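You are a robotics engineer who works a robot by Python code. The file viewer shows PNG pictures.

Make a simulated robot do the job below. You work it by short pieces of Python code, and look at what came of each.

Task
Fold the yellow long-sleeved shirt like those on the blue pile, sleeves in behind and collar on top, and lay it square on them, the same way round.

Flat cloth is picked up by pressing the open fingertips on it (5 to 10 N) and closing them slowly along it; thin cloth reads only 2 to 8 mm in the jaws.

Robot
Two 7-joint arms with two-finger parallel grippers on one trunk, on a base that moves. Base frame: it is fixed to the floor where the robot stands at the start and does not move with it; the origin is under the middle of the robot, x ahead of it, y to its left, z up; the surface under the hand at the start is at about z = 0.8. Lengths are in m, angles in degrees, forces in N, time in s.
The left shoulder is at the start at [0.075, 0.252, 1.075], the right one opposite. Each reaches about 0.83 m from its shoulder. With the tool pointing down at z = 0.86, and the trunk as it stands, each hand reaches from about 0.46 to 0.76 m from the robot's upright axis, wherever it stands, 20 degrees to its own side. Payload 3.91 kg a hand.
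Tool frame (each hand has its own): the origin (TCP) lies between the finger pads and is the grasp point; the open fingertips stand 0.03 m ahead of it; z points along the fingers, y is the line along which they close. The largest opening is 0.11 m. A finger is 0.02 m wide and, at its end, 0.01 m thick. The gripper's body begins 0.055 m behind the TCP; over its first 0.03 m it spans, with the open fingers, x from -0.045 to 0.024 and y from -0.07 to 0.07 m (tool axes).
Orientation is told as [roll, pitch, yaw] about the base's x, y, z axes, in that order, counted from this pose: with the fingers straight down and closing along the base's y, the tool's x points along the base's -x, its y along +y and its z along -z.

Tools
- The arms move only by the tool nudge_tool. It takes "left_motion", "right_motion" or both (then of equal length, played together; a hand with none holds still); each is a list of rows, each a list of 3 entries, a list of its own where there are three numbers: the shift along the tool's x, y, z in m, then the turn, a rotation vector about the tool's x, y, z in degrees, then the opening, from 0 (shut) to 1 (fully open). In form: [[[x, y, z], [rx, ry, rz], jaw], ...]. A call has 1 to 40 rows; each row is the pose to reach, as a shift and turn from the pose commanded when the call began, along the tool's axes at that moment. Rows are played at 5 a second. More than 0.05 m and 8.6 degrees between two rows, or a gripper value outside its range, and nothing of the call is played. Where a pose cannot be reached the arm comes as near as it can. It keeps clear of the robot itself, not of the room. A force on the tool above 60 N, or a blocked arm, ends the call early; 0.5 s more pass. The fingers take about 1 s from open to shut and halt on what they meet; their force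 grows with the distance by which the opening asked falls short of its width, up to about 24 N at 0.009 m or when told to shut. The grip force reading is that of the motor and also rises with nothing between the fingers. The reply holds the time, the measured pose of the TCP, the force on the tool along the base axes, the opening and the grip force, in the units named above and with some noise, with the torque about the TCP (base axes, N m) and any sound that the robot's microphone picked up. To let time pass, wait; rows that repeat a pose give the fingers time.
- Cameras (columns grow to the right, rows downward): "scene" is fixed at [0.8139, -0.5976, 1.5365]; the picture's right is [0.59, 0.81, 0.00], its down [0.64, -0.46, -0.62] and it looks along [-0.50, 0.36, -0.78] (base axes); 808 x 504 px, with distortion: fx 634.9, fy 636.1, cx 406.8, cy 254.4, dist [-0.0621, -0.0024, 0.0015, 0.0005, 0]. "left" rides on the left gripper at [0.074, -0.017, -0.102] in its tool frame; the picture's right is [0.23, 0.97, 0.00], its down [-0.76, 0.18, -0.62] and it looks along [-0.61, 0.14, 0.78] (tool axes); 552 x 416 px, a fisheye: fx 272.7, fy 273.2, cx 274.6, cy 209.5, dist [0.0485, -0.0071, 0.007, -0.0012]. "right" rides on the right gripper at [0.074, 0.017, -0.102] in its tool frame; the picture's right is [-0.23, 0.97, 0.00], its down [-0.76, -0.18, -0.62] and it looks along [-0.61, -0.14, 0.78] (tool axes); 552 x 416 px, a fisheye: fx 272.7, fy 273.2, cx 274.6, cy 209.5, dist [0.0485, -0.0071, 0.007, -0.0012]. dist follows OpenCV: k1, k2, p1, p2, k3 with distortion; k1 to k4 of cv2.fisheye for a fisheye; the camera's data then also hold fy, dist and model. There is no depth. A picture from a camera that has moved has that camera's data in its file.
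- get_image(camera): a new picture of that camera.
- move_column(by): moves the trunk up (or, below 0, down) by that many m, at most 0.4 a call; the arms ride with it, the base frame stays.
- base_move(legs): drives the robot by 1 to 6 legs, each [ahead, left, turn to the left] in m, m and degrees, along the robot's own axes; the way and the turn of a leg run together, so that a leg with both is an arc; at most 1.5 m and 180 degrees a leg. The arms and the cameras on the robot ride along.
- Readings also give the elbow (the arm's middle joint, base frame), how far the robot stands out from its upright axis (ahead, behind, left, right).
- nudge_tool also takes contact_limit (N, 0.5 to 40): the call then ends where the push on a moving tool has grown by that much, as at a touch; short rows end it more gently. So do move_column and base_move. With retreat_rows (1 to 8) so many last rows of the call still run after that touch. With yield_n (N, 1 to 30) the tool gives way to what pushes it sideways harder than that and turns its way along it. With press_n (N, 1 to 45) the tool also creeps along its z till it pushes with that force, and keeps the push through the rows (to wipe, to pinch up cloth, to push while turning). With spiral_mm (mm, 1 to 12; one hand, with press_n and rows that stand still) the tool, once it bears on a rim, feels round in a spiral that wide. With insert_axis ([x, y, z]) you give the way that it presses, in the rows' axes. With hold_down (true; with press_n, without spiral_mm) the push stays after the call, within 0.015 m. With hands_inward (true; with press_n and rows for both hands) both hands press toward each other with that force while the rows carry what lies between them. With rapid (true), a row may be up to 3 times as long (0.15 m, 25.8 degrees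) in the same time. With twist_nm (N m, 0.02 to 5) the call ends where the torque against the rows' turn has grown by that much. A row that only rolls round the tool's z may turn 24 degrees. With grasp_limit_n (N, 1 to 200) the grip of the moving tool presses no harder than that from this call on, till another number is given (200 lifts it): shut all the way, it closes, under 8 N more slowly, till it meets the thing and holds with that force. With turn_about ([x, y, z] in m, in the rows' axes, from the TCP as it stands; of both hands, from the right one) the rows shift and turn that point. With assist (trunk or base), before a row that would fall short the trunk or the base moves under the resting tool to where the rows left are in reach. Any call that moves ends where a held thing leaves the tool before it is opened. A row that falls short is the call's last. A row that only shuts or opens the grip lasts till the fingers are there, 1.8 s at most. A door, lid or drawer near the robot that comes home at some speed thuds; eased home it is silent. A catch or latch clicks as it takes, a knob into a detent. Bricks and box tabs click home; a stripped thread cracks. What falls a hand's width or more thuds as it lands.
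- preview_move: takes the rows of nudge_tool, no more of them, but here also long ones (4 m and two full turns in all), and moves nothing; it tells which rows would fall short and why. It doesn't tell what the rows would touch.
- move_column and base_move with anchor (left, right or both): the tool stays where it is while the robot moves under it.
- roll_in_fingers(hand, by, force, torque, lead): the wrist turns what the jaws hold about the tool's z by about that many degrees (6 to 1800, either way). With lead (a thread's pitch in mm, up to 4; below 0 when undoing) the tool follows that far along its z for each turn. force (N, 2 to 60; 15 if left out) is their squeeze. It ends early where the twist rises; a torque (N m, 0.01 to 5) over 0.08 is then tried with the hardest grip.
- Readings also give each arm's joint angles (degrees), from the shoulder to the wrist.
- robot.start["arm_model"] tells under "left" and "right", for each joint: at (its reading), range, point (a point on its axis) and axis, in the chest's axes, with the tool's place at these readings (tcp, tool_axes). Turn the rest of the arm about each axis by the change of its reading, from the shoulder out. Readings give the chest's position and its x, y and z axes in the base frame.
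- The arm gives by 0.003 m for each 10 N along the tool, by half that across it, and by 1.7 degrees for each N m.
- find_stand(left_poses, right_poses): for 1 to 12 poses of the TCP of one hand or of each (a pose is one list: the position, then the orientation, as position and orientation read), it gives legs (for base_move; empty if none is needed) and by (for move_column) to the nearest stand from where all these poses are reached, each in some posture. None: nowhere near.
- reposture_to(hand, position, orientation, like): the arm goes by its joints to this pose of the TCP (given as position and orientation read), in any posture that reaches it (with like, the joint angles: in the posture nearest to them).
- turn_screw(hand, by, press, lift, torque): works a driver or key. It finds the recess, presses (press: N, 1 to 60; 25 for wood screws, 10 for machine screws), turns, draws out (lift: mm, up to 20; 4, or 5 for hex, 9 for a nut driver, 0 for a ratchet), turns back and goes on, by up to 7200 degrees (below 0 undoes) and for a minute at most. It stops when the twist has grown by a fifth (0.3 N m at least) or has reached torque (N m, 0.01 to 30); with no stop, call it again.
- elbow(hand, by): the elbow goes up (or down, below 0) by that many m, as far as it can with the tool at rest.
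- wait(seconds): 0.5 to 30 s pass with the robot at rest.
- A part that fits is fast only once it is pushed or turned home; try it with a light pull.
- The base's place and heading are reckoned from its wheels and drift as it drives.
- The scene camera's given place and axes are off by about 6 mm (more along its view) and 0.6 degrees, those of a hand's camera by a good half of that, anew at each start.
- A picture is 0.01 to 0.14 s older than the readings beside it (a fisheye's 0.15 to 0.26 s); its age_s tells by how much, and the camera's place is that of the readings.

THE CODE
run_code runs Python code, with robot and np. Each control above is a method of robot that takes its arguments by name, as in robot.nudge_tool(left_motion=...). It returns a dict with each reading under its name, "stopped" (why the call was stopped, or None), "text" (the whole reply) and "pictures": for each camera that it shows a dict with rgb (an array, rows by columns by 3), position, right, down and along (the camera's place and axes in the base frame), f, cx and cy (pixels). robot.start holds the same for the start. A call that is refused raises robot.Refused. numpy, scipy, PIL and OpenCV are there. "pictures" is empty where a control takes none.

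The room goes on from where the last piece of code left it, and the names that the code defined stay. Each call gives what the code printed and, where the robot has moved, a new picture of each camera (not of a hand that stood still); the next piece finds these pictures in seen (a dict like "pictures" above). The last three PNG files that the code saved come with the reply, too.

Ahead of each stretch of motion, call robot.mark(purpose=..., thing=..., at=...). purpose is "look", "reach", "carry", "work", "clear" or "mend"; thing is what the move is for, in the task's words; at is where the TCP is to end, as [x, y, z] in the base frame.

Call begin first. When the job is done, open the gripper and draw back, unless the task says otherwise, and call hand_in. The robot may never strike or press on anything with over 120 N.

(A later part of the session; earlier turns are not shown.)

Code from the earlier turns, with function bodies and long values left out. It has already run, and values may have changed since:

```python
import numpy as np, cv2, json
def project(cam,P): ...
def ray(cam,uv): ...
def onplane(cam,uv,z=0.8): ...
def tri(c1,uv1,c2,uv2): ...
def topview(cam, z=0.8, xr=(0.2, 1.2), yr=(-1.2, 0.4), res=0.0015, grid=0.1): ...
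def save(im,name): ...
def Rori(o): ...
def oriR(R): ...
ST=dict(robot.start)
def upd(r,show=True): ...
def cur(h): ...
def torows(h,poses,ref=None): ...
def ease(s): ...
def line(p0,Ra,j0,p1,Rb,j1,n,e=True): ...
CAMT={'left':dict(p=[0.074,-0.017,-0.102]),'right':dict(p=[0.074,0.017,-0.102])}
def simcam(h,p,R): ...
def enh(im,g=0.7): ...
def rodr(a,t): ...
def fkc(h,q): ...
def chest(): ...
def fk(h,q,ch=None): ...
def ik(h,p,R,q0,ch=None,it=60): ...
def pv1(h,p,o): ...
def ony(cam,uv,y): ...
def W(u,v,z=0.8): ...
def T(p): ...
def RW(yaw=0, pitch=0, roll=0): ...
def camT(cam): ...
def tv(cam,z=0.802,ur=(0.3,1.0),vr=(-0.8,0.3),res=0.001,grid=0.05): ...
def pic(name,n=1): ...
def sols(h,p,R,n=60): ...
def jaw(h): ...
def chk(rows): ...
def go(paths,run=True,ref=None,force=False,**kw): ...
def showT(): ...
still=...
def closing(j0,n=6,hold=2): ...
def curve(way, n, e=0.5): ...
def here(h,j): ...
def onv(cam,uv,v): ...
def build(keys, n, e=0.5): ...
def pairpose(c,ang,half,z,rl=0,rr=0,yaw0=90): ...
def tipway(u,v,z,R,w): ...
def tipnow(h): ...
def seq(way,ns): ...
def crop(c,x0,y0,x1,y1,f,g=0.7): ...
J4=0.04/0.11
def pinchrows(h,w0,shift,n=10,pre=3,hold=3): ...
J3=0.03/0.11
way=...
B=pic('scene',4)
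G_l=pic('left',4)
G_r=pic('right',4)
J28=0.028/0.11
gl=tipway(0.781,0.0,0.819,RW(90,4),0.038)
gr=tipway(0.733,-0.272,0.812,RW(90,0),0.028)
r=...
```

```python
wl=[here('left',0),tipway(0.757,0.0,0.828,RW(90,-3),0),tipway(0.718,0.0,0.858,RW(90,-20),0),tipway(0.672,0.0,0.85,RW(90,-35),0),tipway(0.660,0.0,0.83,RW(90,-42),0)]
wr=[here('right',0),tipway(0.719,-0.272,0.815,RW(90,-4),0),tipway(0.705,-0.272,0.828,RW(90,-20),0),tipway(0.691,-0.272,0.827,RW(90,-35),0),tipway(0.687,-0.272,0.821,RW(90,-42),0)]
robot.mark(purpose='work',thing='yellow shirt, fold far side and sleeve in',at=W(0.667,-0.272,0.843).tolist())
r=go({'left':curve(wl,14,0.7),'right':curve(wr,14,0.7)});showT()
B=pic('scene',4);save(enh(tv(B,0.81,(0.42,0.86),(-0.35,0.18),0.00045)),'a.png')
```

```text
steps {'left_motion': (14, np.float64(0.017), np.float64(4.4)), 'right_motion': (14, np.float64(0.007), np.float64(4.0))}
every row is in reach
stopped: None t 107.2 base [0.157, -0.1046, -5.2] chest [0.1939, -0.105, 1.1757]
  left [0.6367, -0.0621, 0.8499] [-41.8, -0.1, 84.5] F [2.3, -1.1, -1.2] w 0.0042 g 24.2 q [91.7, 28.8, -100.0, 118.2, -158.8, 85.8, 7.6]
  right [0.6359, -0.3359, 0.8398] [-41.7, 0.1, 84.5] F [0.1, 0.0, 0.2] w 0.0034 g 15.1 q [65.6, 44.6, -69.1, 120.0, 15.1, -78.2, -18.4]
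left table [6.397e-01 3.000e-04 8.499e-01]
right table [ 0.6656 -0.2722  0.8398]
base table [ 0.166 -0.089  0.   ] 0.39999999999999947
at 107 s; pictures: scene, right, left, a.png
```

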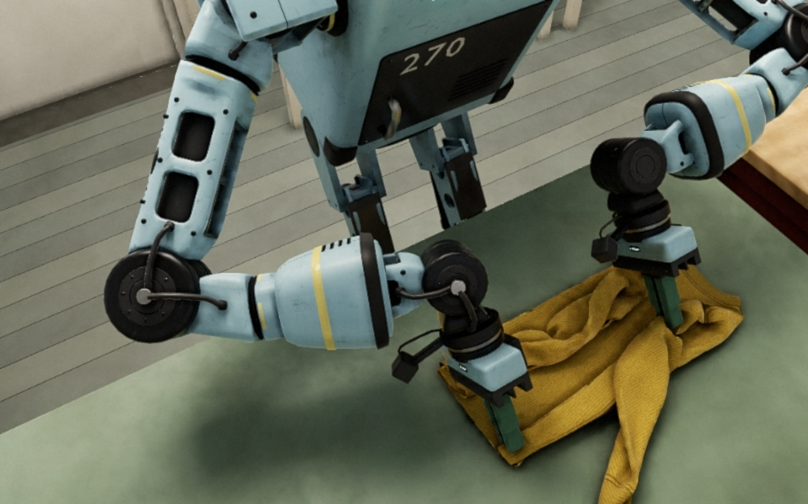

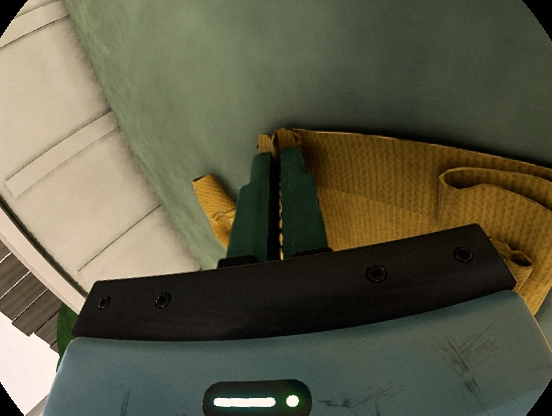

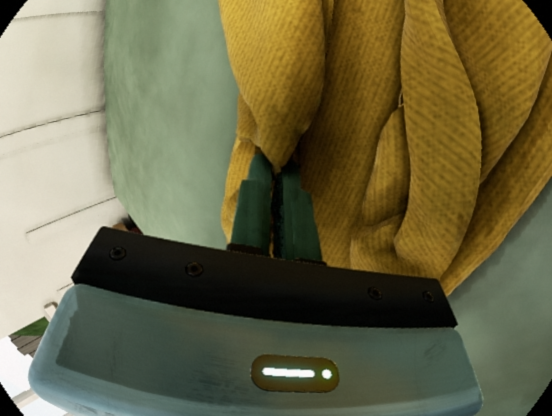

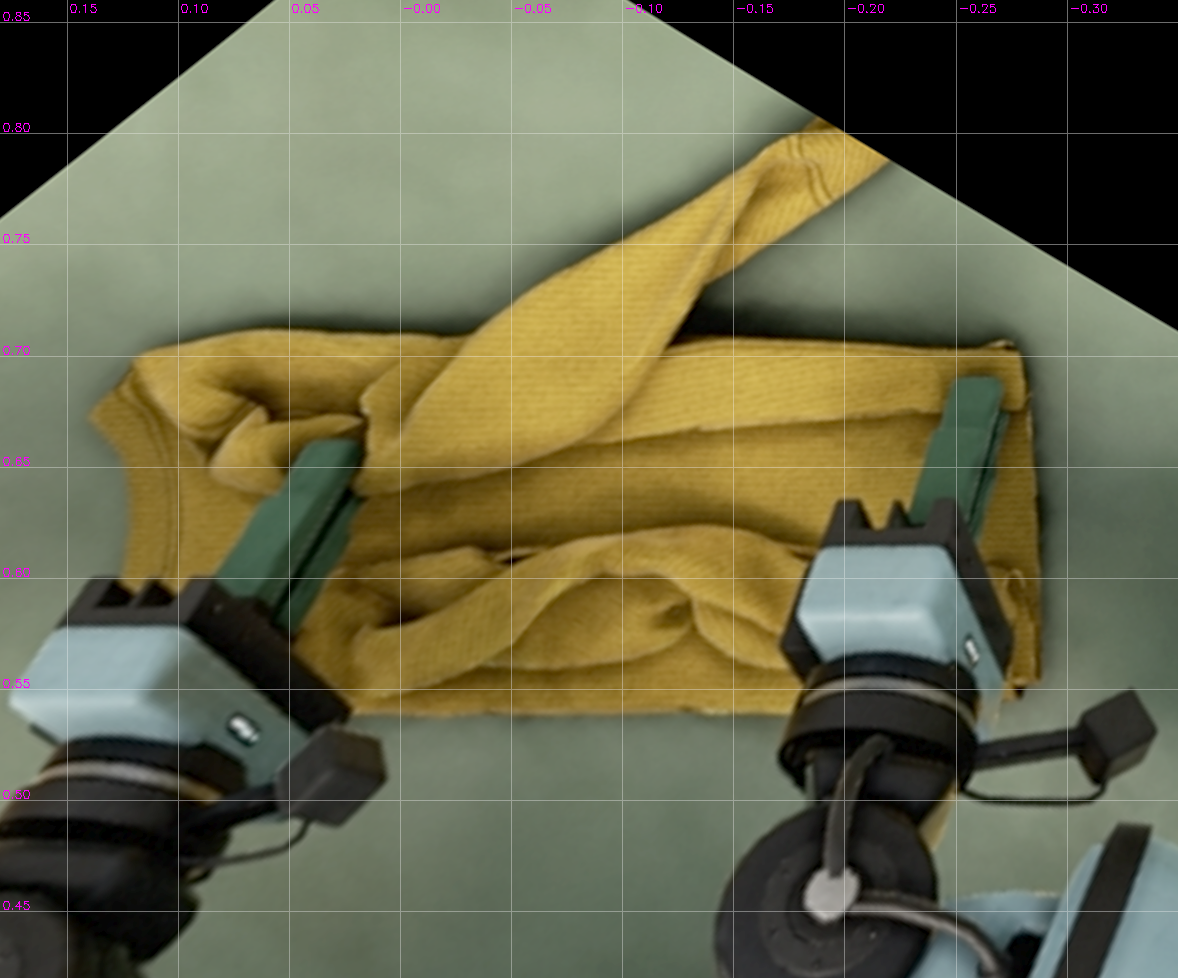

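```python
wl=[here('left',0),tipway(0.658,0.0,0.828,RW(90,-34),0.018),tipway(0.64,0.0,0.824,RW(90,-18),0.02),tipway(0.618,0.0,0.825,RW(90,-8),0.02),tipway(0.62,0.005,0.86,RW(90,-4),0.025),tipway(0.62,0.12,0.92,RW(90,0),0.03)]
wr=[here('right',0),tipway(0.685,-0.272,0.820,RW(90,-34),0.016),tipway(0.668,-0.272,0.815,RW(90,-18),0.018),tipway(0.64,-0.272,0.814,RW(90,-8),0.02),tipway(0.645,-0.272,0.85,RW(92,-4),0.03),tipway(0.785,-0.24,0.875,RW(118,0),0.055)]
robot.mark(purpose='clear',thing='yellow shirt, far side',at=W(0.785,-0.24,0.905).tolist())
r=go({'left':seq(wl,[3,3,4,2,6]),'right':seq(wr,[3,3,4,2,6])});showT()
B=pic('scene',4);save(enh(tv(B,0.81,(0.42,0.86),(-0.35,0.18),0.00045)),'a.png')
G_r=pic('right',4);save(enh(tv(G_r,0.807,(0.5,0.88),(-0.36,0.0),0.0004,0.025)),'c.png')
```

```text
steps {'left_motion': (18, np.float64(0.022), np.float64(5.3)), 'right_motion': (18, np.float64(0.025), np.float64(5.3))}
every row is in reach
stopped: None t 111.3 base [0.157, -0.1045, -5.2] chest [0.1939, -0.1051, 1.1754]
  left [0.6281, 0.0594, 0.9501] [-0.1, 0.1, 84.2] F [0.0, -0.2, 0.1] w 0.0283 g 0.1 q [102.7, 46.2, -81.3, 113.2, -96.8, 93.5, -24.4]
  right [0.758, -0.3153, 0.9049] [0.3, -0.1, 112.6] F [0.1, -0.4, 0.0] w 0.0552 g 0.0 q [94.1, 18.6, -65.7, 63.6, 65.6, -97.0, -78.2]
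left table [0.6193 0.1204 0.9501]
right table [ 0.7852 -0.2398  0.9049]
base table [ 0.166 -0.089  0.   ] 0.39999999999999947
at 111 s; pictures: scene, right, left, a.png, c.png
```

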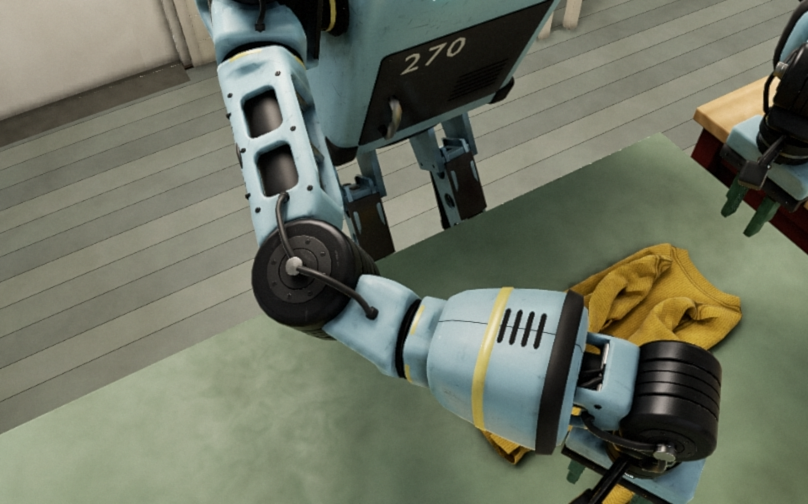

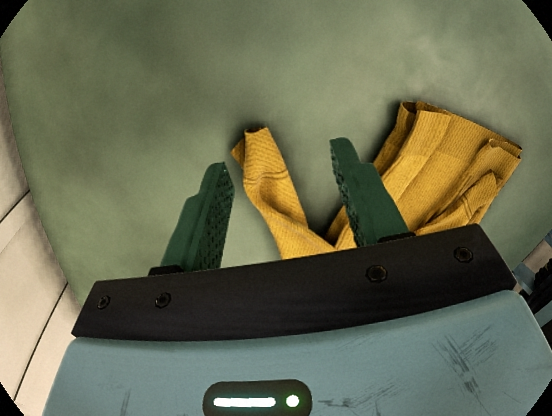

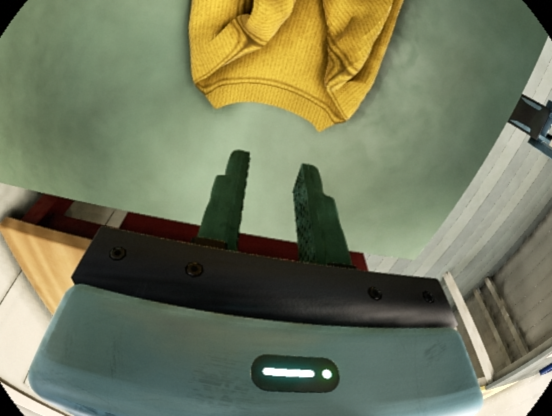

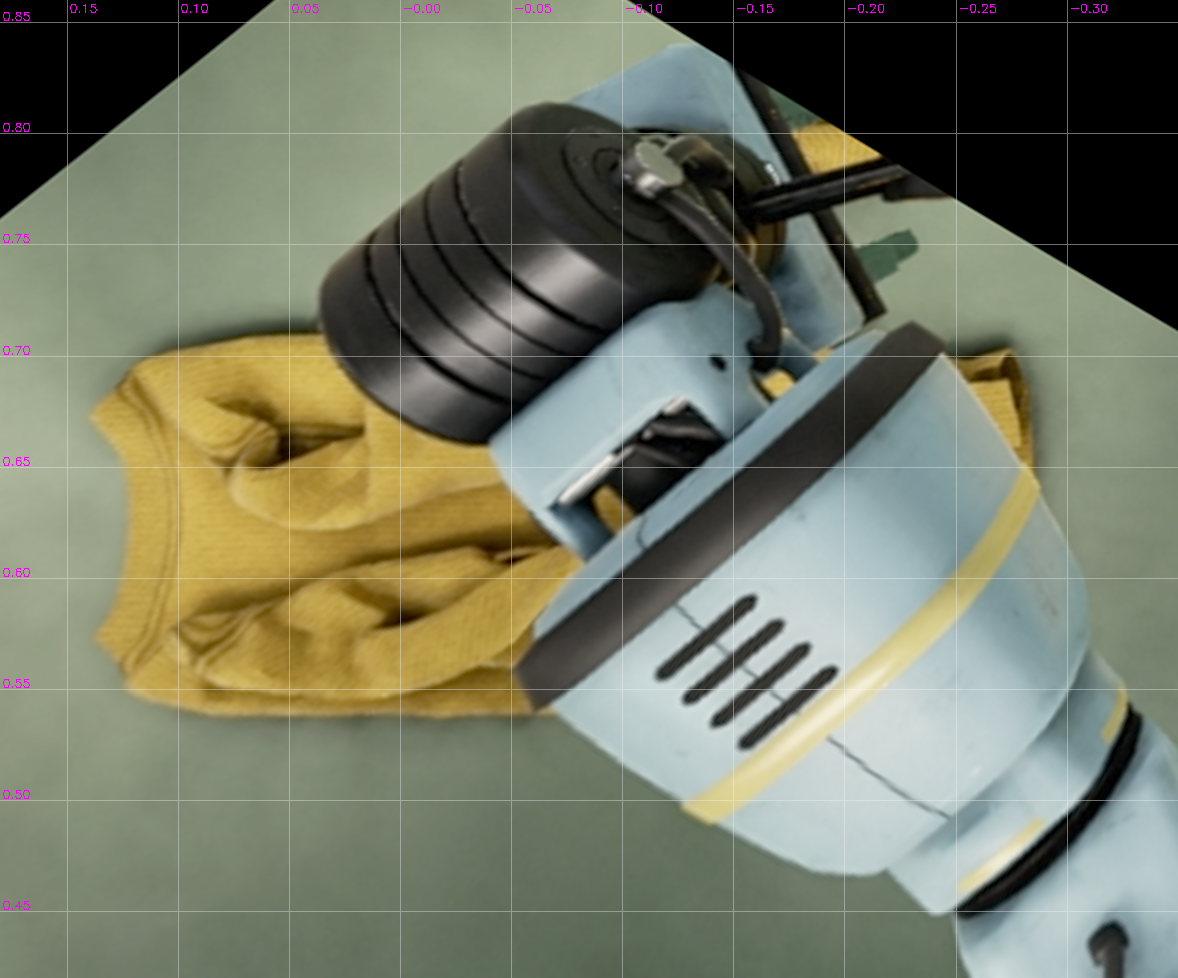

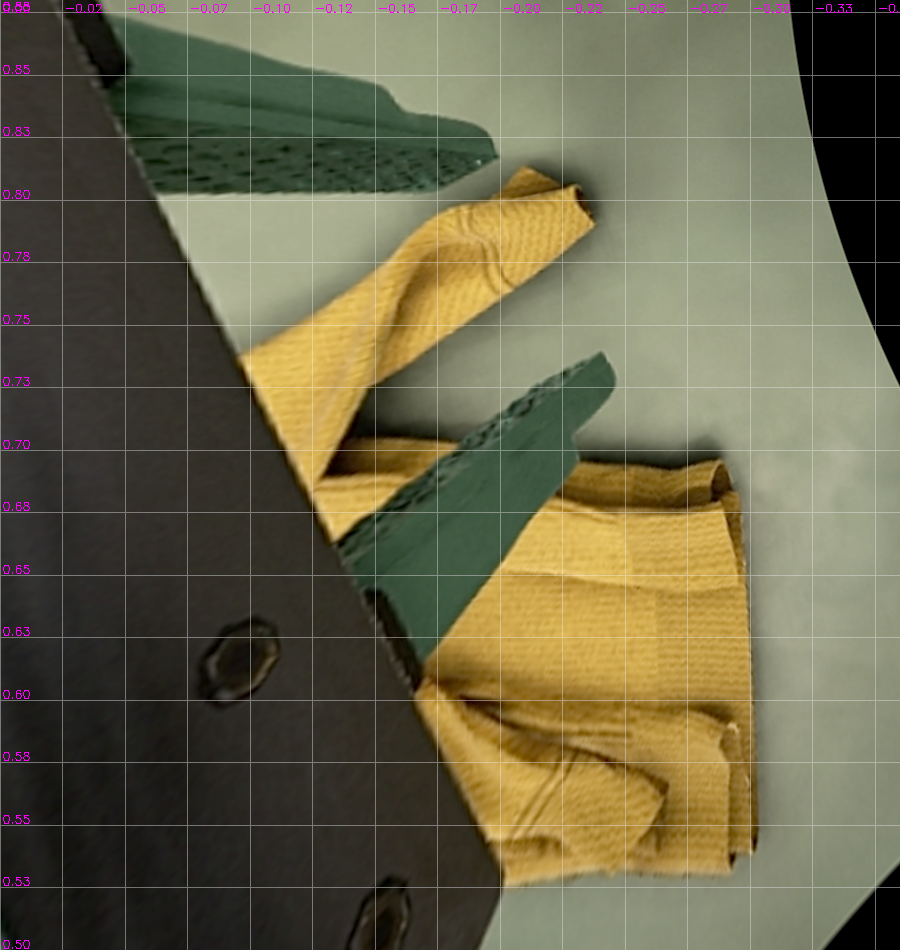

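```python
gr=tipway(0.785,-0.207,0.812,RW(120),0.044)
robot.mark(purpose='reach',thing='yellow shirt, far cuff',at=W(0.785,-0.207,0.833).tolist())
r=go({'right':curve([here('right',0.5),tipway(0.785,-0.212,0.838,RW(120),0.046),gr],6)})
if r and not r['stopped']:
    r=upd(robot.nudge_tool(right_motion=pinchrows('right',0.044,(0,0,0),n=1,pre=6,hold=0),press_n=5));showT()
```

```text
steps {'right_motion': (6, np.float64(0.015), np.float64(0.6))}
every row is in reach
stopped: None t 112.8 base [0.157, -0.1046, -5.2] chest [0.194, -0.105, 1.1755]
  left [0.6281, 0.0591, 0.9499] [-0.1, 0.0, 84.2] F [-0.1, 0.2, -0.2] w 0.0283 g 0.0 q [102.7, 46.1, -81.3, 113.2, -96.8, 93.6, -24.3]
  right [0.7614, -0.2824, 0.8412] [-0.1, 0.1, 114.1] F [0.1, -0.1, 0.2] w 0.0454 g 0.0 q [90.0, 12.8, -67.9, 56.4, 61.8, -90.0, -80.2]
stopped: None t 114.9 base [0.157, -0.1046, -5.2] chest [0.1937, -0.1049, 1.1755]
  left [0.6278, 0.0593, 0.9497] [-0.1, 0.0, 84.2] F [0.0, 0.1, -0.3] w 0.0283 g 0.0 q [102.6, 46.1, -81.3, 113.2, -96.9, 93.6, -24.4]
  right [0.7623, -0.2824, 0.8344] [-0.4, -0.1, 114.1] F [1.0, 0.7, 3.9] w 0.0049 g 24.3 q [89.4, 12.5, -67.9, 55.5, 61.4, -88.9, -80.7]
left table [0.619  0.1203 0.9497]
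right table [ 0.7862 -0.2067  0.8344]
base table [ 0.166 -0.089  0.   ] 0.39999999999999947
at 115 s; pictures: scene, right
```

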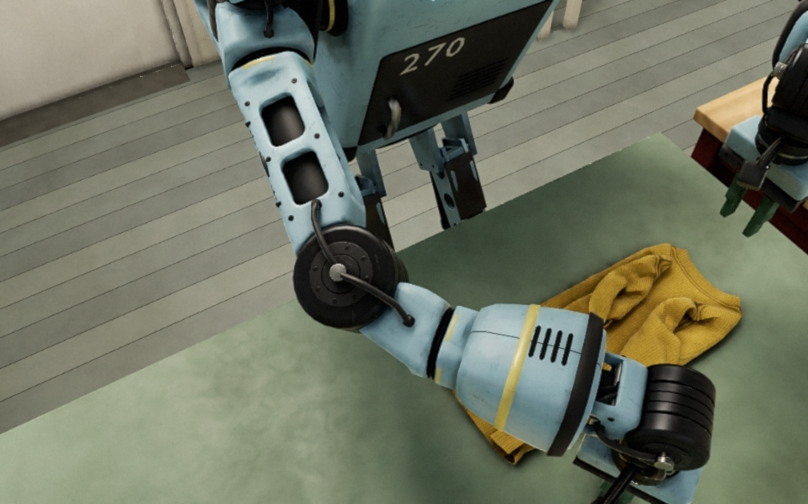

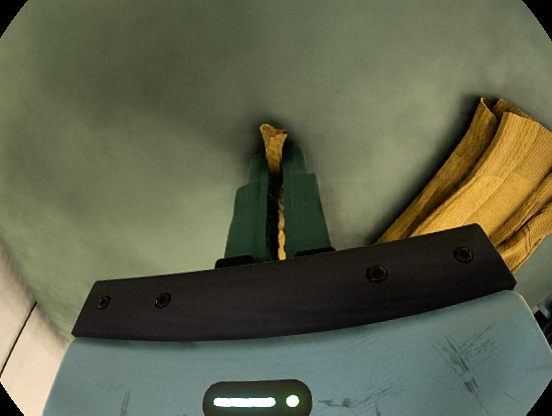

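```python
way=[here('right',0),tipway(0.775,-0.205,0.845,RW(118),0),tipway(0.725,-0.218,0.885,RW(105,-8),0),tipway(0.655,-0.232,0.875,RW(92,-18),0),tipway(0.63,-0.238,0.848,RW(88,-24),0),tipway(0.632,-0.241,0.826,RW(88,-25),0)]
robot.mark(purpose='work',thing='yellow shirt, far sleeve onto the back',at=W(0.62,-0.241,0.853).tolist())
r=go({'right':curve(way,14,0.6)});showT()
B=pic('scene',4);save(enh(tv(B,0.81,(0.42,0.86),(-0.35,0.18),0.00045)),'a.png')
```

```text
steps {'right_motion': (14, np.float64(0.024), np.float64(5.0))}
every row is in reach
stopped: None t 118.1 base [0.157, -0.1046, -5.2] chest [0.1939, -0.1052, 1.1752]
  left [0.628, 0.059, 0.95] [-0.1, 0.0, 84.2] F [0.0, -0.2, -0.4] w 0.0283 g 0.1 q [102.7, 46.1, -81.3, 113.2, -96.8, 93.6, -24.3]
  right [0.5918, -0.3011, 0.8504] [-25.1, -0.7, 82.7] F [-0.1, -0.1, 0.0] w 0.0048 g 24.3 q [69.6, 39.9, -67.7, 122.9, 33.8, -92.3, -16.9]
left table [0.6192 0.12   0.95  ]
right table [ 0.6184 -0.2419  0.8504]
base table [ 0.166 -0.089  0.   ] 0.39999999999999947
at 118 s; pictures: scene, right, a.png
```

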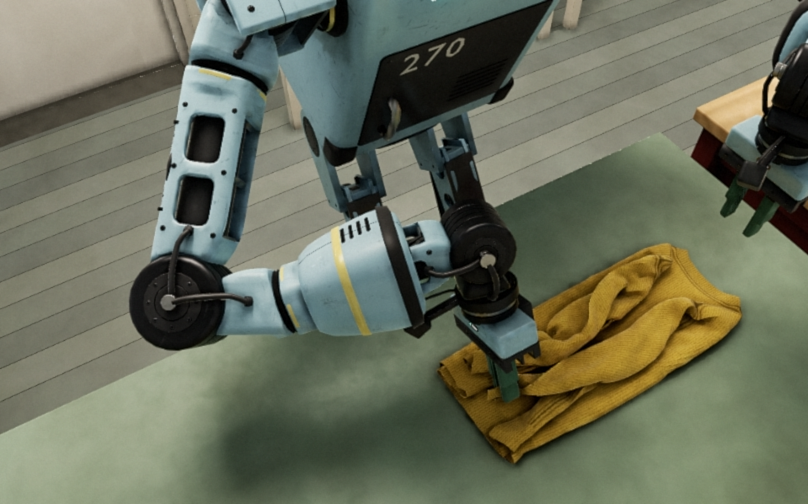

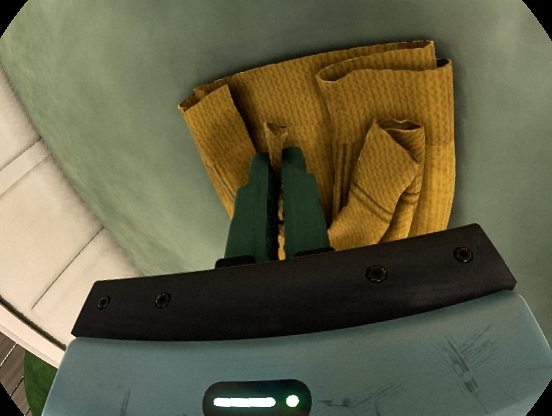

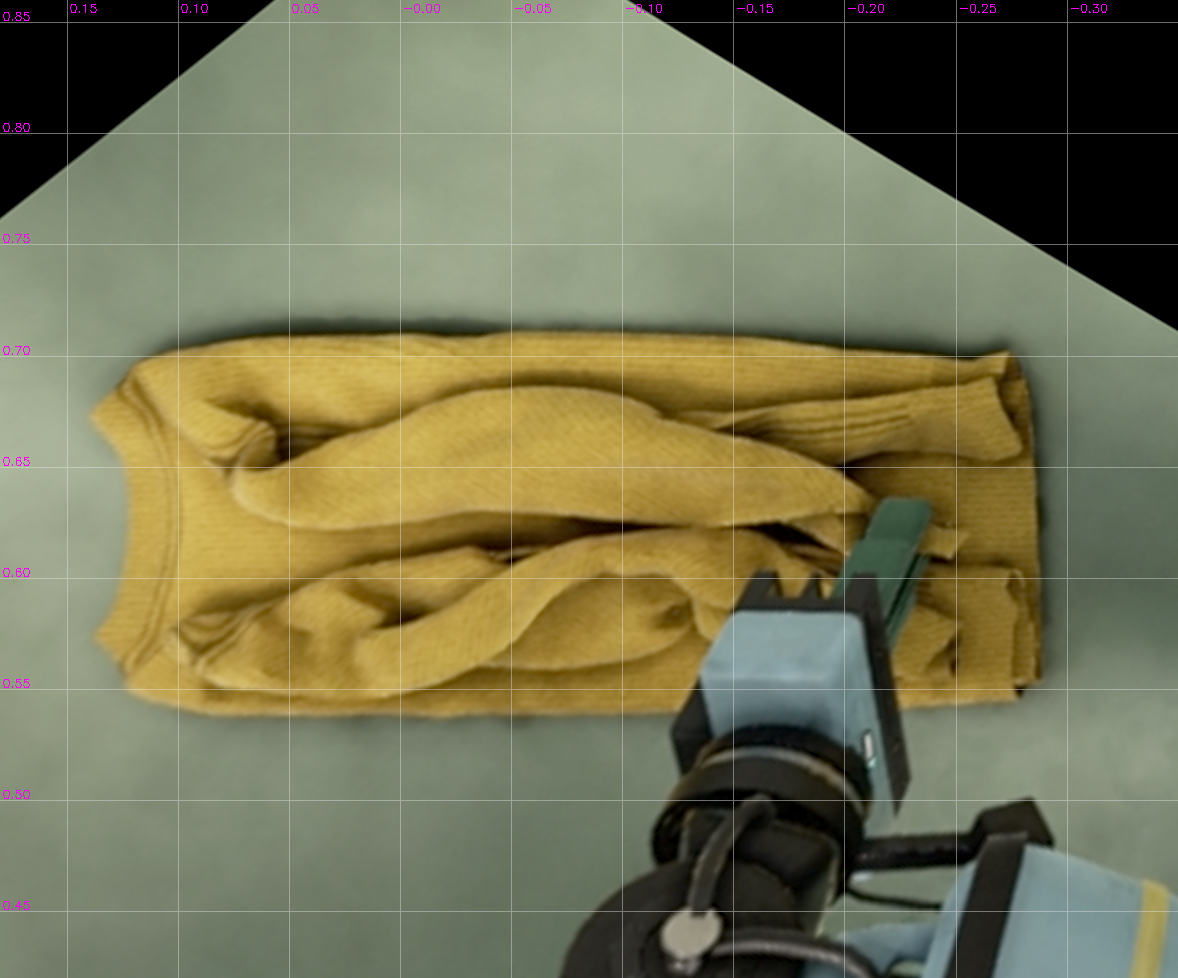

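```python
def prevw(wl,wr,n=20):
    return go({'left':curve(wl,n),'right':curve(wr,n)},run=False)
for pl_,pr2,dv in((0,0,0),(0,-15,0),(10,-15,0),(0,-15,-0.05),(10,-15,-0.05),(0,0,-0.1),(0,-15,-0.1),(10,-15,-0.1),(0,-15,-0.17)):
    print('==',pl_,pr2,dv)
    wl=[here('left',J3),tipway(0.688,0.085+dv,0.89,RW(170,pl_),0.03),tipway(0.688,0.085+dv,0.806,RW(180,pl_),0.03)]
    wr=[here('right',0),tipway(0.57,-0.15,0.89,RW(50,-20),0.03),tipway(0.557,0.085+dv,0.87,RW(0,pr2),0.03),tipway(0.557,0.085+dv,0.806,RW(0,pr2),0.03)]
    prevw(wl,wr,24)
```

```text
== 0 0 0
steps {'left_motion': (24, np.float64(0.017), np.float64(5.3)), 'right_motion': (24, np.float64(0.032), np.float64(5.5))}
every row is in reach
== 0 -15 0
steps {'left_motion': (24, np.float64(0.017), np.float64(5.3)), 'right_motion': (24, np.float64(0.032), np.float64(5.5))}
every row is in reach
== 10 -15 0
steps {'left_motion': (24, np.float64(0.017), np.float64(5.3)), 'right_motion': (24, np.float64(0.032), np.float64(5.5))}
every row is in reach
== 0 -15 -0.05
steps {'left_motion': (24, np.float64(0.017), np.float64(5.3)), 'right_motion': (24, np.float64(0.027), np.float64(5.4))}
every row is in reach
== 10 -15 -0.05
steps {'left_motion': (24, np.float64(0.017), np.float64(5.3)), 'right_motion': (24, np.float64(0.027), np.float64(5.4))}
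every row is in reach
== 0 0 -0.1
steps {'left_motion': (24, np.float64(0.017), np.float64(5.3)), 'right_motion': (24, np.float64(0.019), np.float64(5.6))}
every row is in reach
== 0 -15 -0.1
steps {'left_motion': (24, np.float64(0.017), np.float64(5.3)), 'right_motion': (24, np.float64(0.02), np.float64(5.4))}
every row is in reach
== 10 -15 -0.1
steps {'left_motion': (24, np.float64(0.017), np.float64(5.3)), 'right_motion': (24, np.float64(0.02), np.float64(5.4))}
every row is in reach
== 0 -15 -0.17
steps {'left_motion': (24, np.float64(0.018), np.float64(5.3)), 'right_motion': (24, np.float64(0.016), np.float64(5.4))}
every row is in reach
at 118 s; pictures: scene
```

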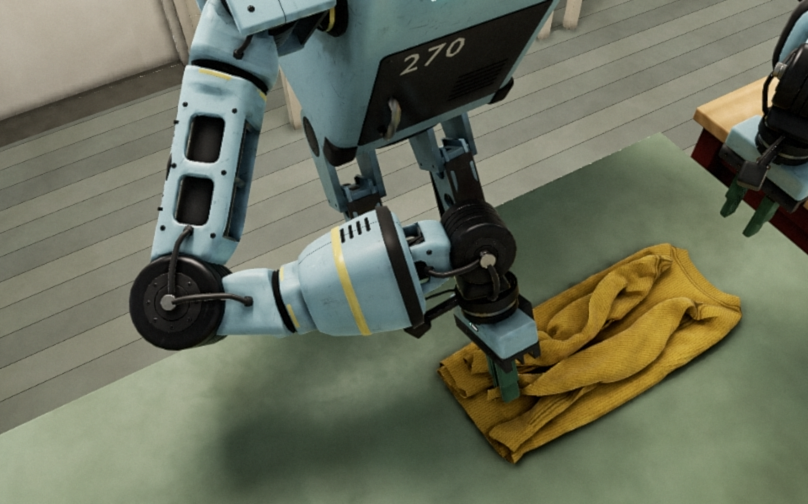

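```python
def armpts(h,q,ch=None):
    p,R,P,A=fk(h,q,ch);w=P[5];e=P[3];d=(e-w)/np.linalg.norm(e-w);S=[]
    S.append((w,0.056))
    for t,rad in((0.04,0.045),(0.11,0.065),(0.14,0.065),(0.17,0.06),(0.21,0.05),(0.25,0.045)): S.append((w+d*t,rad))
    S.append((e,0.065))
    for t in(0.3,0.6): S.append((e+(P[1]-e)*t,0.06))
    S.append((p-R[:,2]*0.13,0.045))
    for y in(-0.045,0,0.045):
        S.append((p+R@np.array([-0.01,y,-0.08]),0.037))
    S.append((p+R@CAMT[h]['p']+R@np.array([0.008,0,-0.01]),0.028))
    return S
def clear(ql,qr,ch=None):
    a=armpts('left',ql,ch);b=armpts('right',qr,ch)
    return min((round(float(np.linalg.norm(x[0]-y[0])-x[1]-y[1]),3),i,j) for i,x in enumerate(a) for j,y in enumerate(b))
def simpath(paths,q0=None,ch=None,step=3):
    q={h:np.array((q0 or {}).get(h,ST[h+'_joint angles']),float) for h in('left','right')};out=[]
    n=len(next(iter(paths.values())))
    for i in range(n):
        es=[]
        for h in paths:
            q[h],e=ik(h,paths[h][i][0],paths[h][i][1],q[h],ch);es.append(e)
        if i%step==0 or i==n-1: out.append((i,clear(q['left'],q['right'],ch),round(float(max(es)),3)))
    print(out);print({h:q[h].round(0).tolist() for h in q});return q
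PL,PR=4,-12
wl=[here('left',J3),tipway(0.69,0.10,0.90,RW(150,PL),0.03),tipway(0.69,0.083,0.86,RW(180,PL),0.03)]
rel=seq([here('right',0),tipway(0.632,-0.241,0.824,RW(88,-24),0.026),tipway(0.625,-0.241,0.86,RW(86,-22),0.03)],[3,2])
wr=[tipway(0.625,-0.241,0.86,RW(86,-22),0.03),tipway(0.585,-0.17,0.895,RW(62,-18),0.03),tipway(0.555,-0.02,0.89,RW(20,-14),0.03),tipway(0.555,0.083,0.86,RW(0,PR),0.03)]
pathsA={'left':curve(wl,20),'right':rel+curve(wr,15,0.4)}
q=simpath(pathsA)
go(pathsA,run=False)
```

```text
[(0, (0.218, 14, 0), 0.0), (3, (0.231, 14, 0), 0.0), (6, (0.228, 14, 11), 0.0), (9, (0.174, 13, 13), 0.0), (12, (0.111, 13, 13), 0.0), (15, (0.073, 13, 12), 0.0), (18, (0.042, 2, 0), 0.0), (19, (0.03, 2, 0), 0.0)]
{'left': [97.0, 32.0, -81.0, 89.0, -100.0, 92.0, 55.0], 'right': [80.0, -16.0, -75.0, 84.0, 41.0, -107.0, 86.0]}
steps {'left_motion': (20, np.float64(0.008), np.float64(5.6)), 'right_motion': (20, np.float64(0.028), np.float64(7.5))}
every row is in reach
at 118 s; pictures: scene
```

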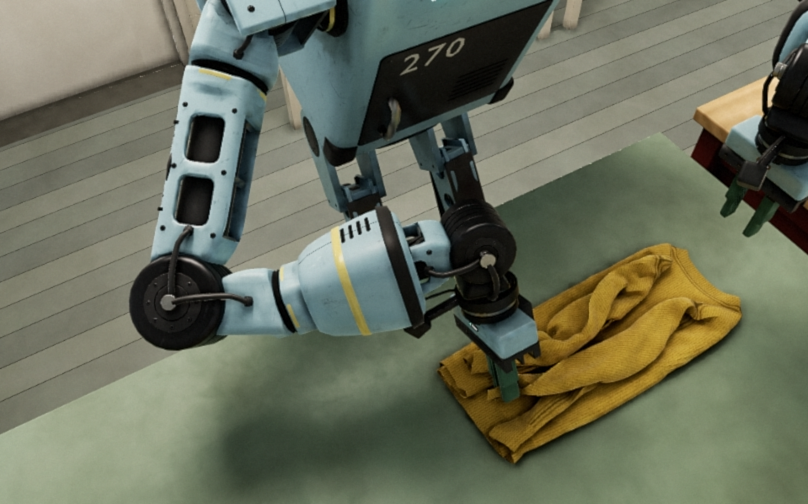

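```python
robot.mark(purpose='reach',thing='yellow shirt, shoulder corners',at=W(0.549,0.083,0.889).tolist())
r=go(pathsA);showT();print(clear(ST['left_joint angles'],ST['right_joint angles']))
H_l=pic('left',4);H_r=pic('right',4)
save(enh(tv(H_l,0.81,(0.5,0.76),(-0.03,0.17),0.0003,0.025)),'a.png');save(enh(tv(H_r,0.81,(0.5,0.76),(-0.03,0.17),0.0003,0.025)),'b.png')
B=pic('scene',4);save(enh(tv(B,0.81,(0.42,0.86),(-0.35,0.18),0.00045)),'c.png')
```

```text
steps {'left_motion': (20, np.float64(0.008), np.float64(5.6)), 'right_motion': (20, np.float64(0.028), np.float64(7.5))}
every row is in reach
stopped: None t 122.6 base [0.157, -0.1045, -5.2] chest [0.1938, -0.105, 1.1762]
  left [0.6979, 0.0151, 0.8889] [0.0, -4.1, 174.5] F [-0.1, 0.7, 0.2] w 0.0283 g 0.1 q [97.8, 31.7, -82.1, 88.0, -100.1, 91.3, 55.3]
  right [0.5545, 0.029, 0.8893] [0.0, -11.8, -5.5] F [0.2, -0.2, 0.3] w 0.03 g 0.0 q [90.8, -14.2, -85.4, 83.6, 54.9, -98.3, 94.2]
left table [0.6931 0.0831 0.8889]
right table [0.549  0.083  0.8893]
base table [ 0.166 -0.089  0.   ] 0.39999999999999947
(0.03, 2, 0)
at 123 s; pictures: scene, right, left, a.png, b.png, c.png
```

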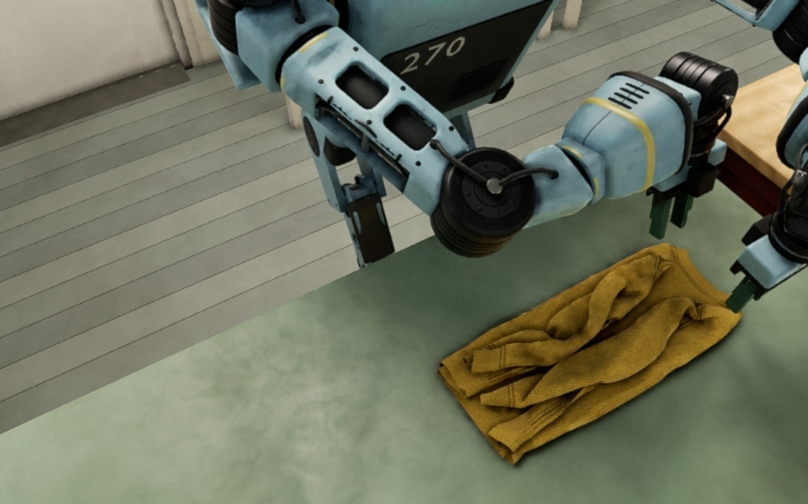

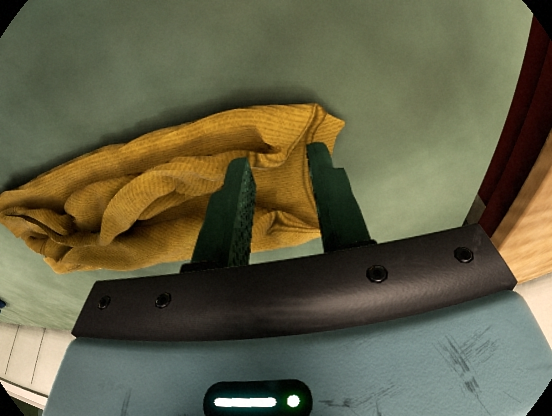

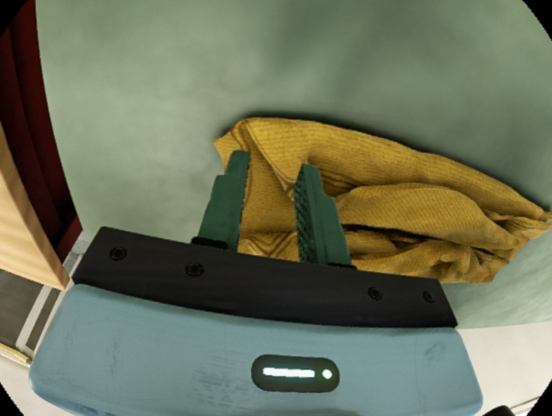

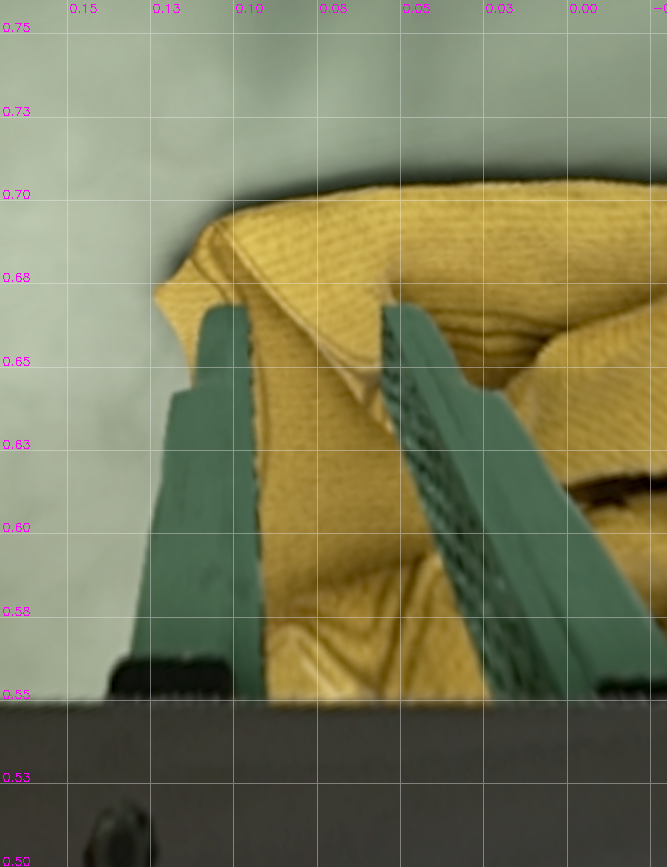

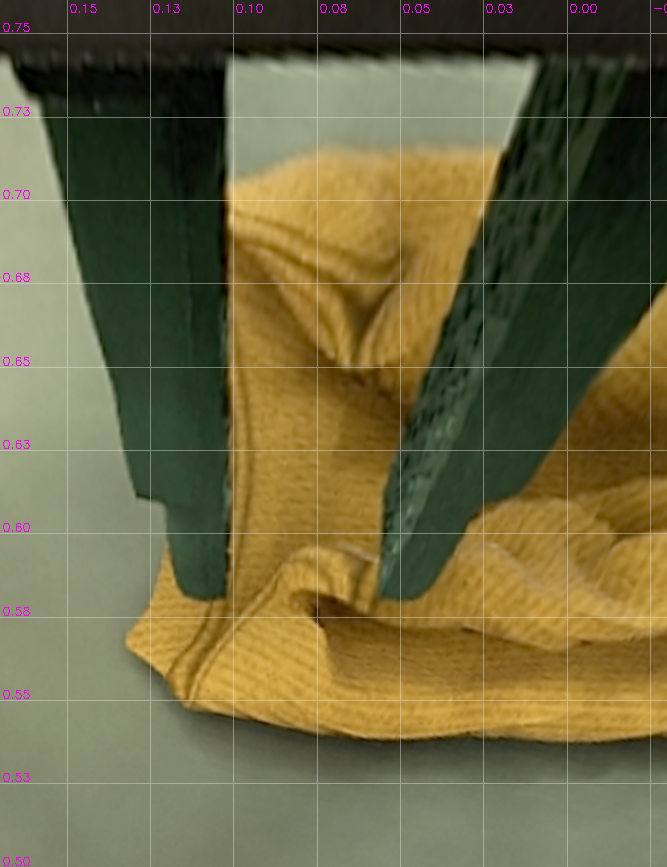

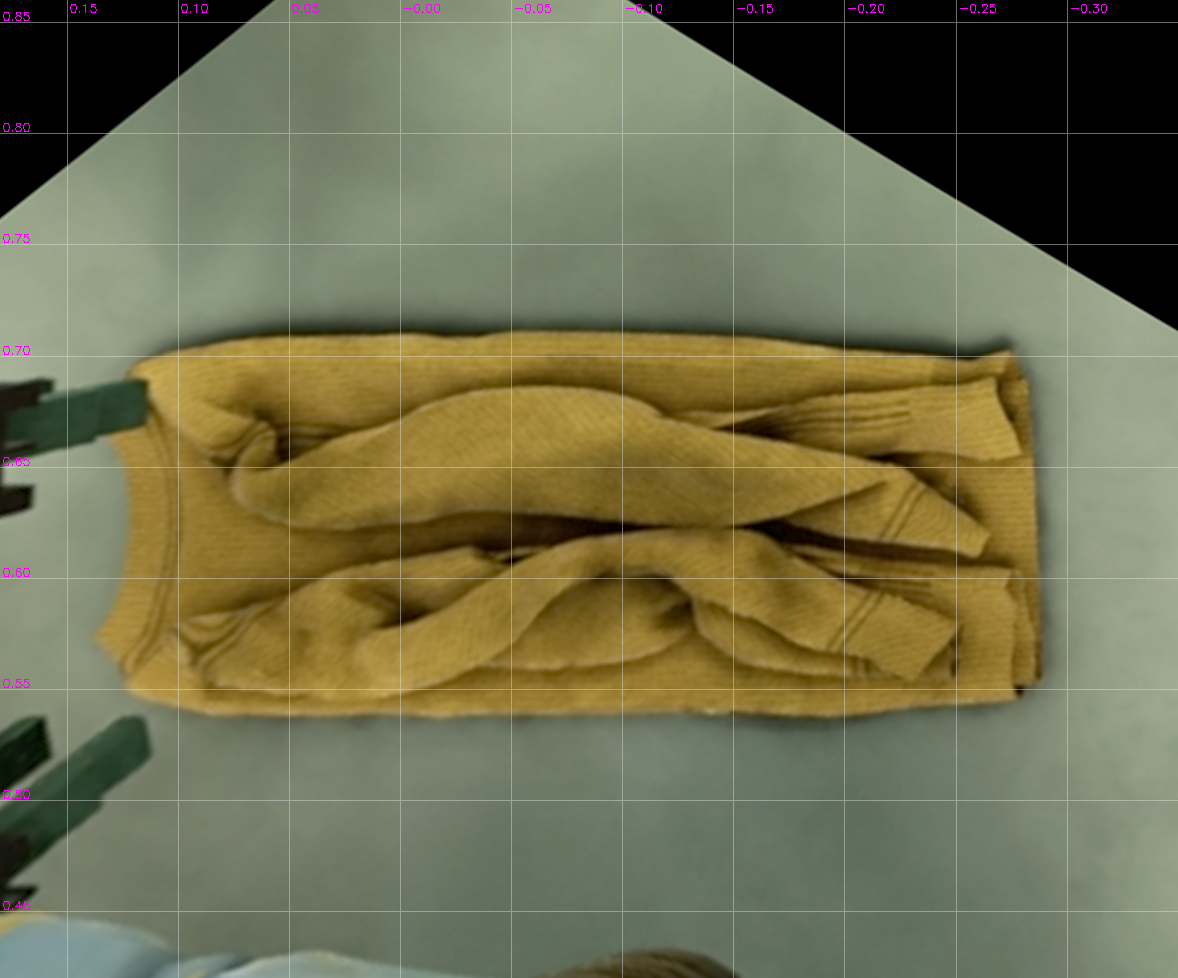

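```python
gl=tipway(0.684,0.083,0.815,RW(180,3,-3),0.03);gr=tipway(0.558,0.090,0.815,RW(0,-12,-3),0.03)
P_={'left':curve([here('left',J3),gl],5),'right':curve([here('right',J3),gr],5)};simpath(P_,step=5)
robot.mark(purpose='reach',thing='yellow shirt, shoulder corners',at=W(0.552,0.091,0.836).tolist())
r=go(P_)
if r and not r['stopped']:
    r=upd(robot.nudge_tool(left_motion=still(J3,6),right_motion=still(J3,6),press_n=7));showT()
```

```text
[(0, (0.028, 2, 0), 0.0), (4, (0.015, 2, 0), 0.0)]
{'left': [93.0, 33.0, -83.0, 89.0, -103.0, 85.0, 54.0], 'right': [88.0, -17.0, -90.0, 75.0, 53.0, -95.0, 92.0]}
steps {'left_motion': (5, np.float64(0.011), np.float64(0.8)), 'right_motion': (5, np.float64(0.011), np.float64(0.7))}
every row is in reach
stopped: None t 124.0 base [0.157, -0.1046, -5.2] chest [0.1937, -0.1048, 1.1762]
  left [0.6902, 0.0182, 0.8453] [3.1, -2.9, 174.4] F [0.1, 0.2, 0.0] w 0.0283 g 0.0 q [92.9, 33.6, -82.6, 89.0, -102.9, 84.7, 54.3]
  right [0.5587, 0.0379, 0.8442] [-3.1, -11.8, -4.9] F [-0.2, -0.2, 0.2] w 0.03 g 0.1 q [87.7, -17.6, -89.4, 75.0, 52.2, -95.2, 91.4]
stopped: None t 125.5 base [0.157, -0.1046, -5.2] chest [0.1929, -0.1054, 1.1762]
  left [0.6903, 0.0173, 0.8356] [2.9, -2.7, 174.4] F [-0.5, 1.0, 7.2] w 0.0286 g 1.2 q [92.0, 33.1, -83.0, 88.1, -103.9, 83.7, 54.0]
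  right [0.5603, 0.0366, 0.8358] [-3.0, -12.0, -4.9] F [-0.3, 0.1, 6.5] w 0.03 g 0.1 q [86.9, -17.4, -89.9, 74.2, 51.5, -94.0, 90.9]
left table [0.6853 0.0846 0.8356]
right table [0.5541 0.0911 0.8358]
base table [ 0.166 -0.089  0.   ] 0.39999999999999947
at 126 s; pictures: scene, right, left
```

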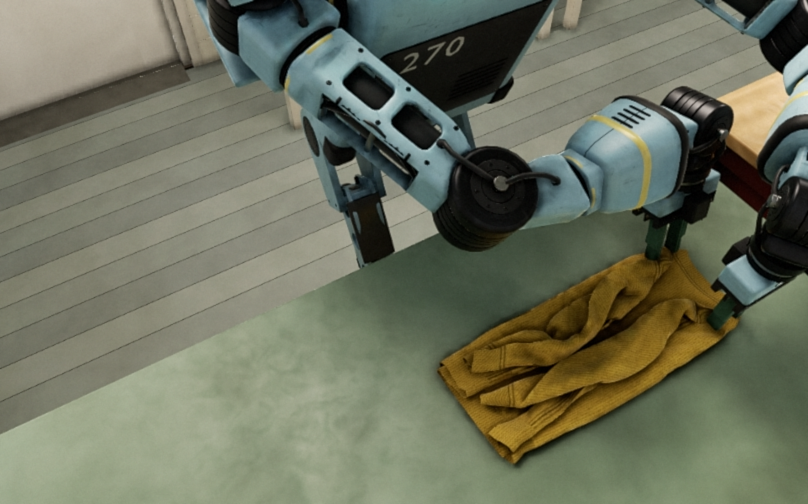

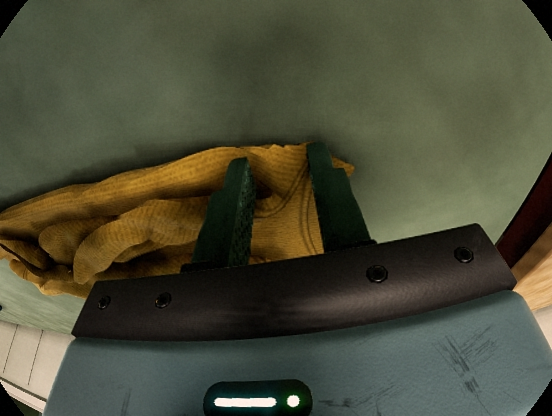

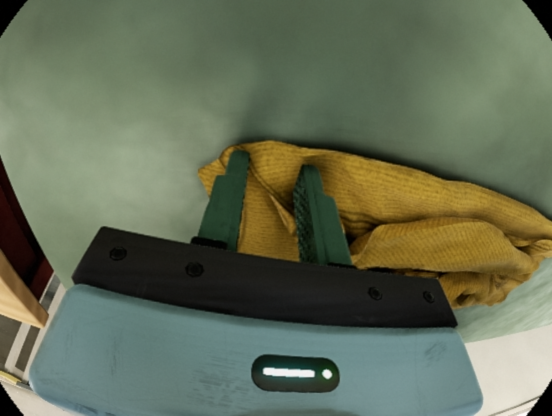

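```python
robot.mark(purpose='work',thing='yellow shirt, pinch shoulder corners',at=W(0.554,0.079,0.836).tolist())
r=upd(robot.nudge_tool(left_motion=pinchrows('left',0.0286,(0,-0.012,0),pre=1),right_motion=pinchrows('right',0.03,(0,-0.012,0),pre=1),press_n=7));showT()
print(tipnow('left'),tipnow('right'))
```

```text
stopped: None t 128.6 base [0.157, -0.1046, -5.2] chest [0.1929, -0.1051, 1.1761]
  left [0.6885, 0.0057, 0.8355] [2.8, -2.4, 174.3] F [0.2, 2.1, 6.3] w 0.0041 g 3.2 q [92.0, 31.7, -83.1, 88.0, -104.4, 83.9, 55.3]
  right [0.5593, 0.0259, 0.835] [-2.9, -11.9, -5.1] F [0.3, 1.7, 7.7] w 0.0028 g 17.3 q [86.7, -15.3, -89.7, 77.0, 51.3, -94.6, 91.6]
left table [0.6847 0.0729 0.8355]
right table [0.5541 0.0804 0.835 ]
base table [ 0.166 -0.089  0.   ] 0.39999999999999947
[0.68340052 0.07139532 0.8055621 ] [0.5602945  0.07889069 0.80568232]
at 129 s; pictures: scene, right, left
```

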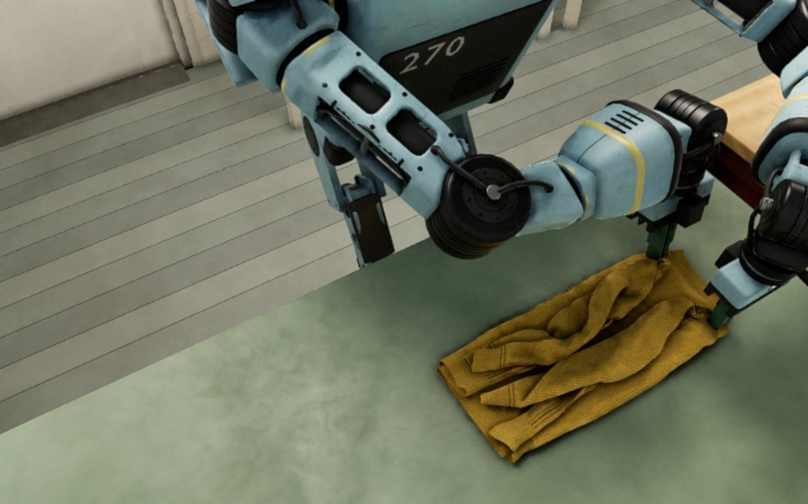

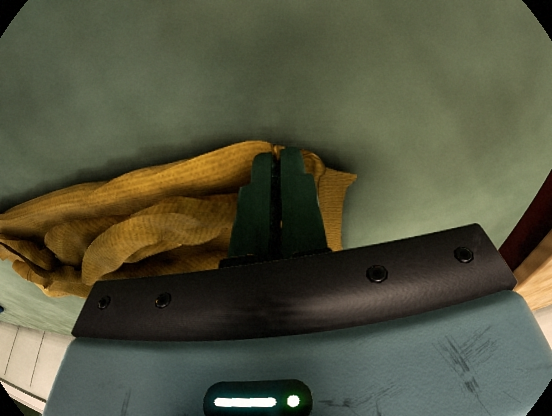

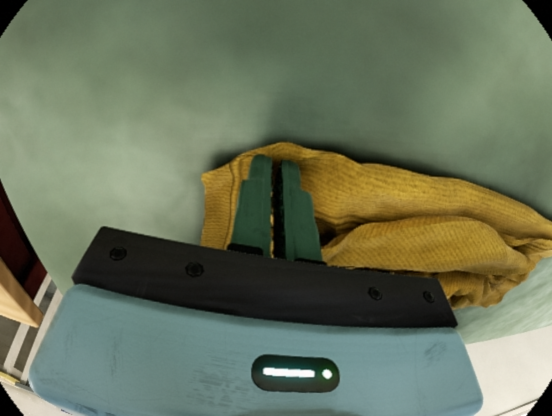

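```python
tl,tr=tipnow('left'),tipnow('right')
def hf(D,z,ro,w=0,du=0):
    return tipway(tl[0]+du,tl[1]-D,z,RW(180,3,ro),w),tipway(tr[0]+du,tr[1]-D,z,RW(0,-12,ro),w)
ks=[hf(0.008,0.825,-3),hf(0.04,0.872,0),hf(0.092,0.918,5)]
P_={'left':curve([here('left',0)]+[k[0] for k in ks],11,0.7),'right':curve([here('right',0)]+[k[1] for k in ks],11,0.7)};simpath(P_)
robot.mark(purpose='work',thing='yellow shirt, fold in half',at=W(0.554,-0.235,0.86).tolist())
r=go(P_);showT()
```

```text
[(0, (0.013, 2, 0), 0.0), (3, (0.02, 2, 0), 0.0), (6, (0.027, 2, 0), 0.0), (9, (0.032, 2, 0), 0.0), (10, (0.033, 2, 0), 0.0)]
{'left': [104.0, 15.0, -82.0, 83.0, -99.0, 100.0, 66.0], 'right': [92.0, 4.0, -77.0, 108.0, 59.0, -104.0, 97.0]}
steps {'left_motion': (11, np.float64(0.018), np.float64(1.3)), 'right_motion': (11, np.float64(0.018), np.float64(1.3))}
every row is in reach
stopped: None t 131.2 base [0.157, -0.1046, -5.2] chest [0.1941, -0.105, 1.1751]
  left [0.6796, -0.0896, 0.9449] [-4.8, -3.4, 174.8] F [0.0, 0.4, -0.8] w 0.0021 g 24.2 q [103.8, 15.5, -81.6, 82.8, -99.0, 100.2, 66.2]
  right [0.5502, -0.0708, 0.9442] [4.6, -12.2, -6.6] F [0.2, -0.3, -0.3] w 0.0027 g 17.2 q [95.1, 4.6, -80.0, 108.3, 61.5, -101.1, 98.5]
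left table [ 0.6851 -0.0229  0.9449]
right table [ 0.5545 -0.0168  0.9442]
base table [ 0.166 -0.089  0.   ] 0.39999999999999947
at 131 s; pictures: scene, right, left
```

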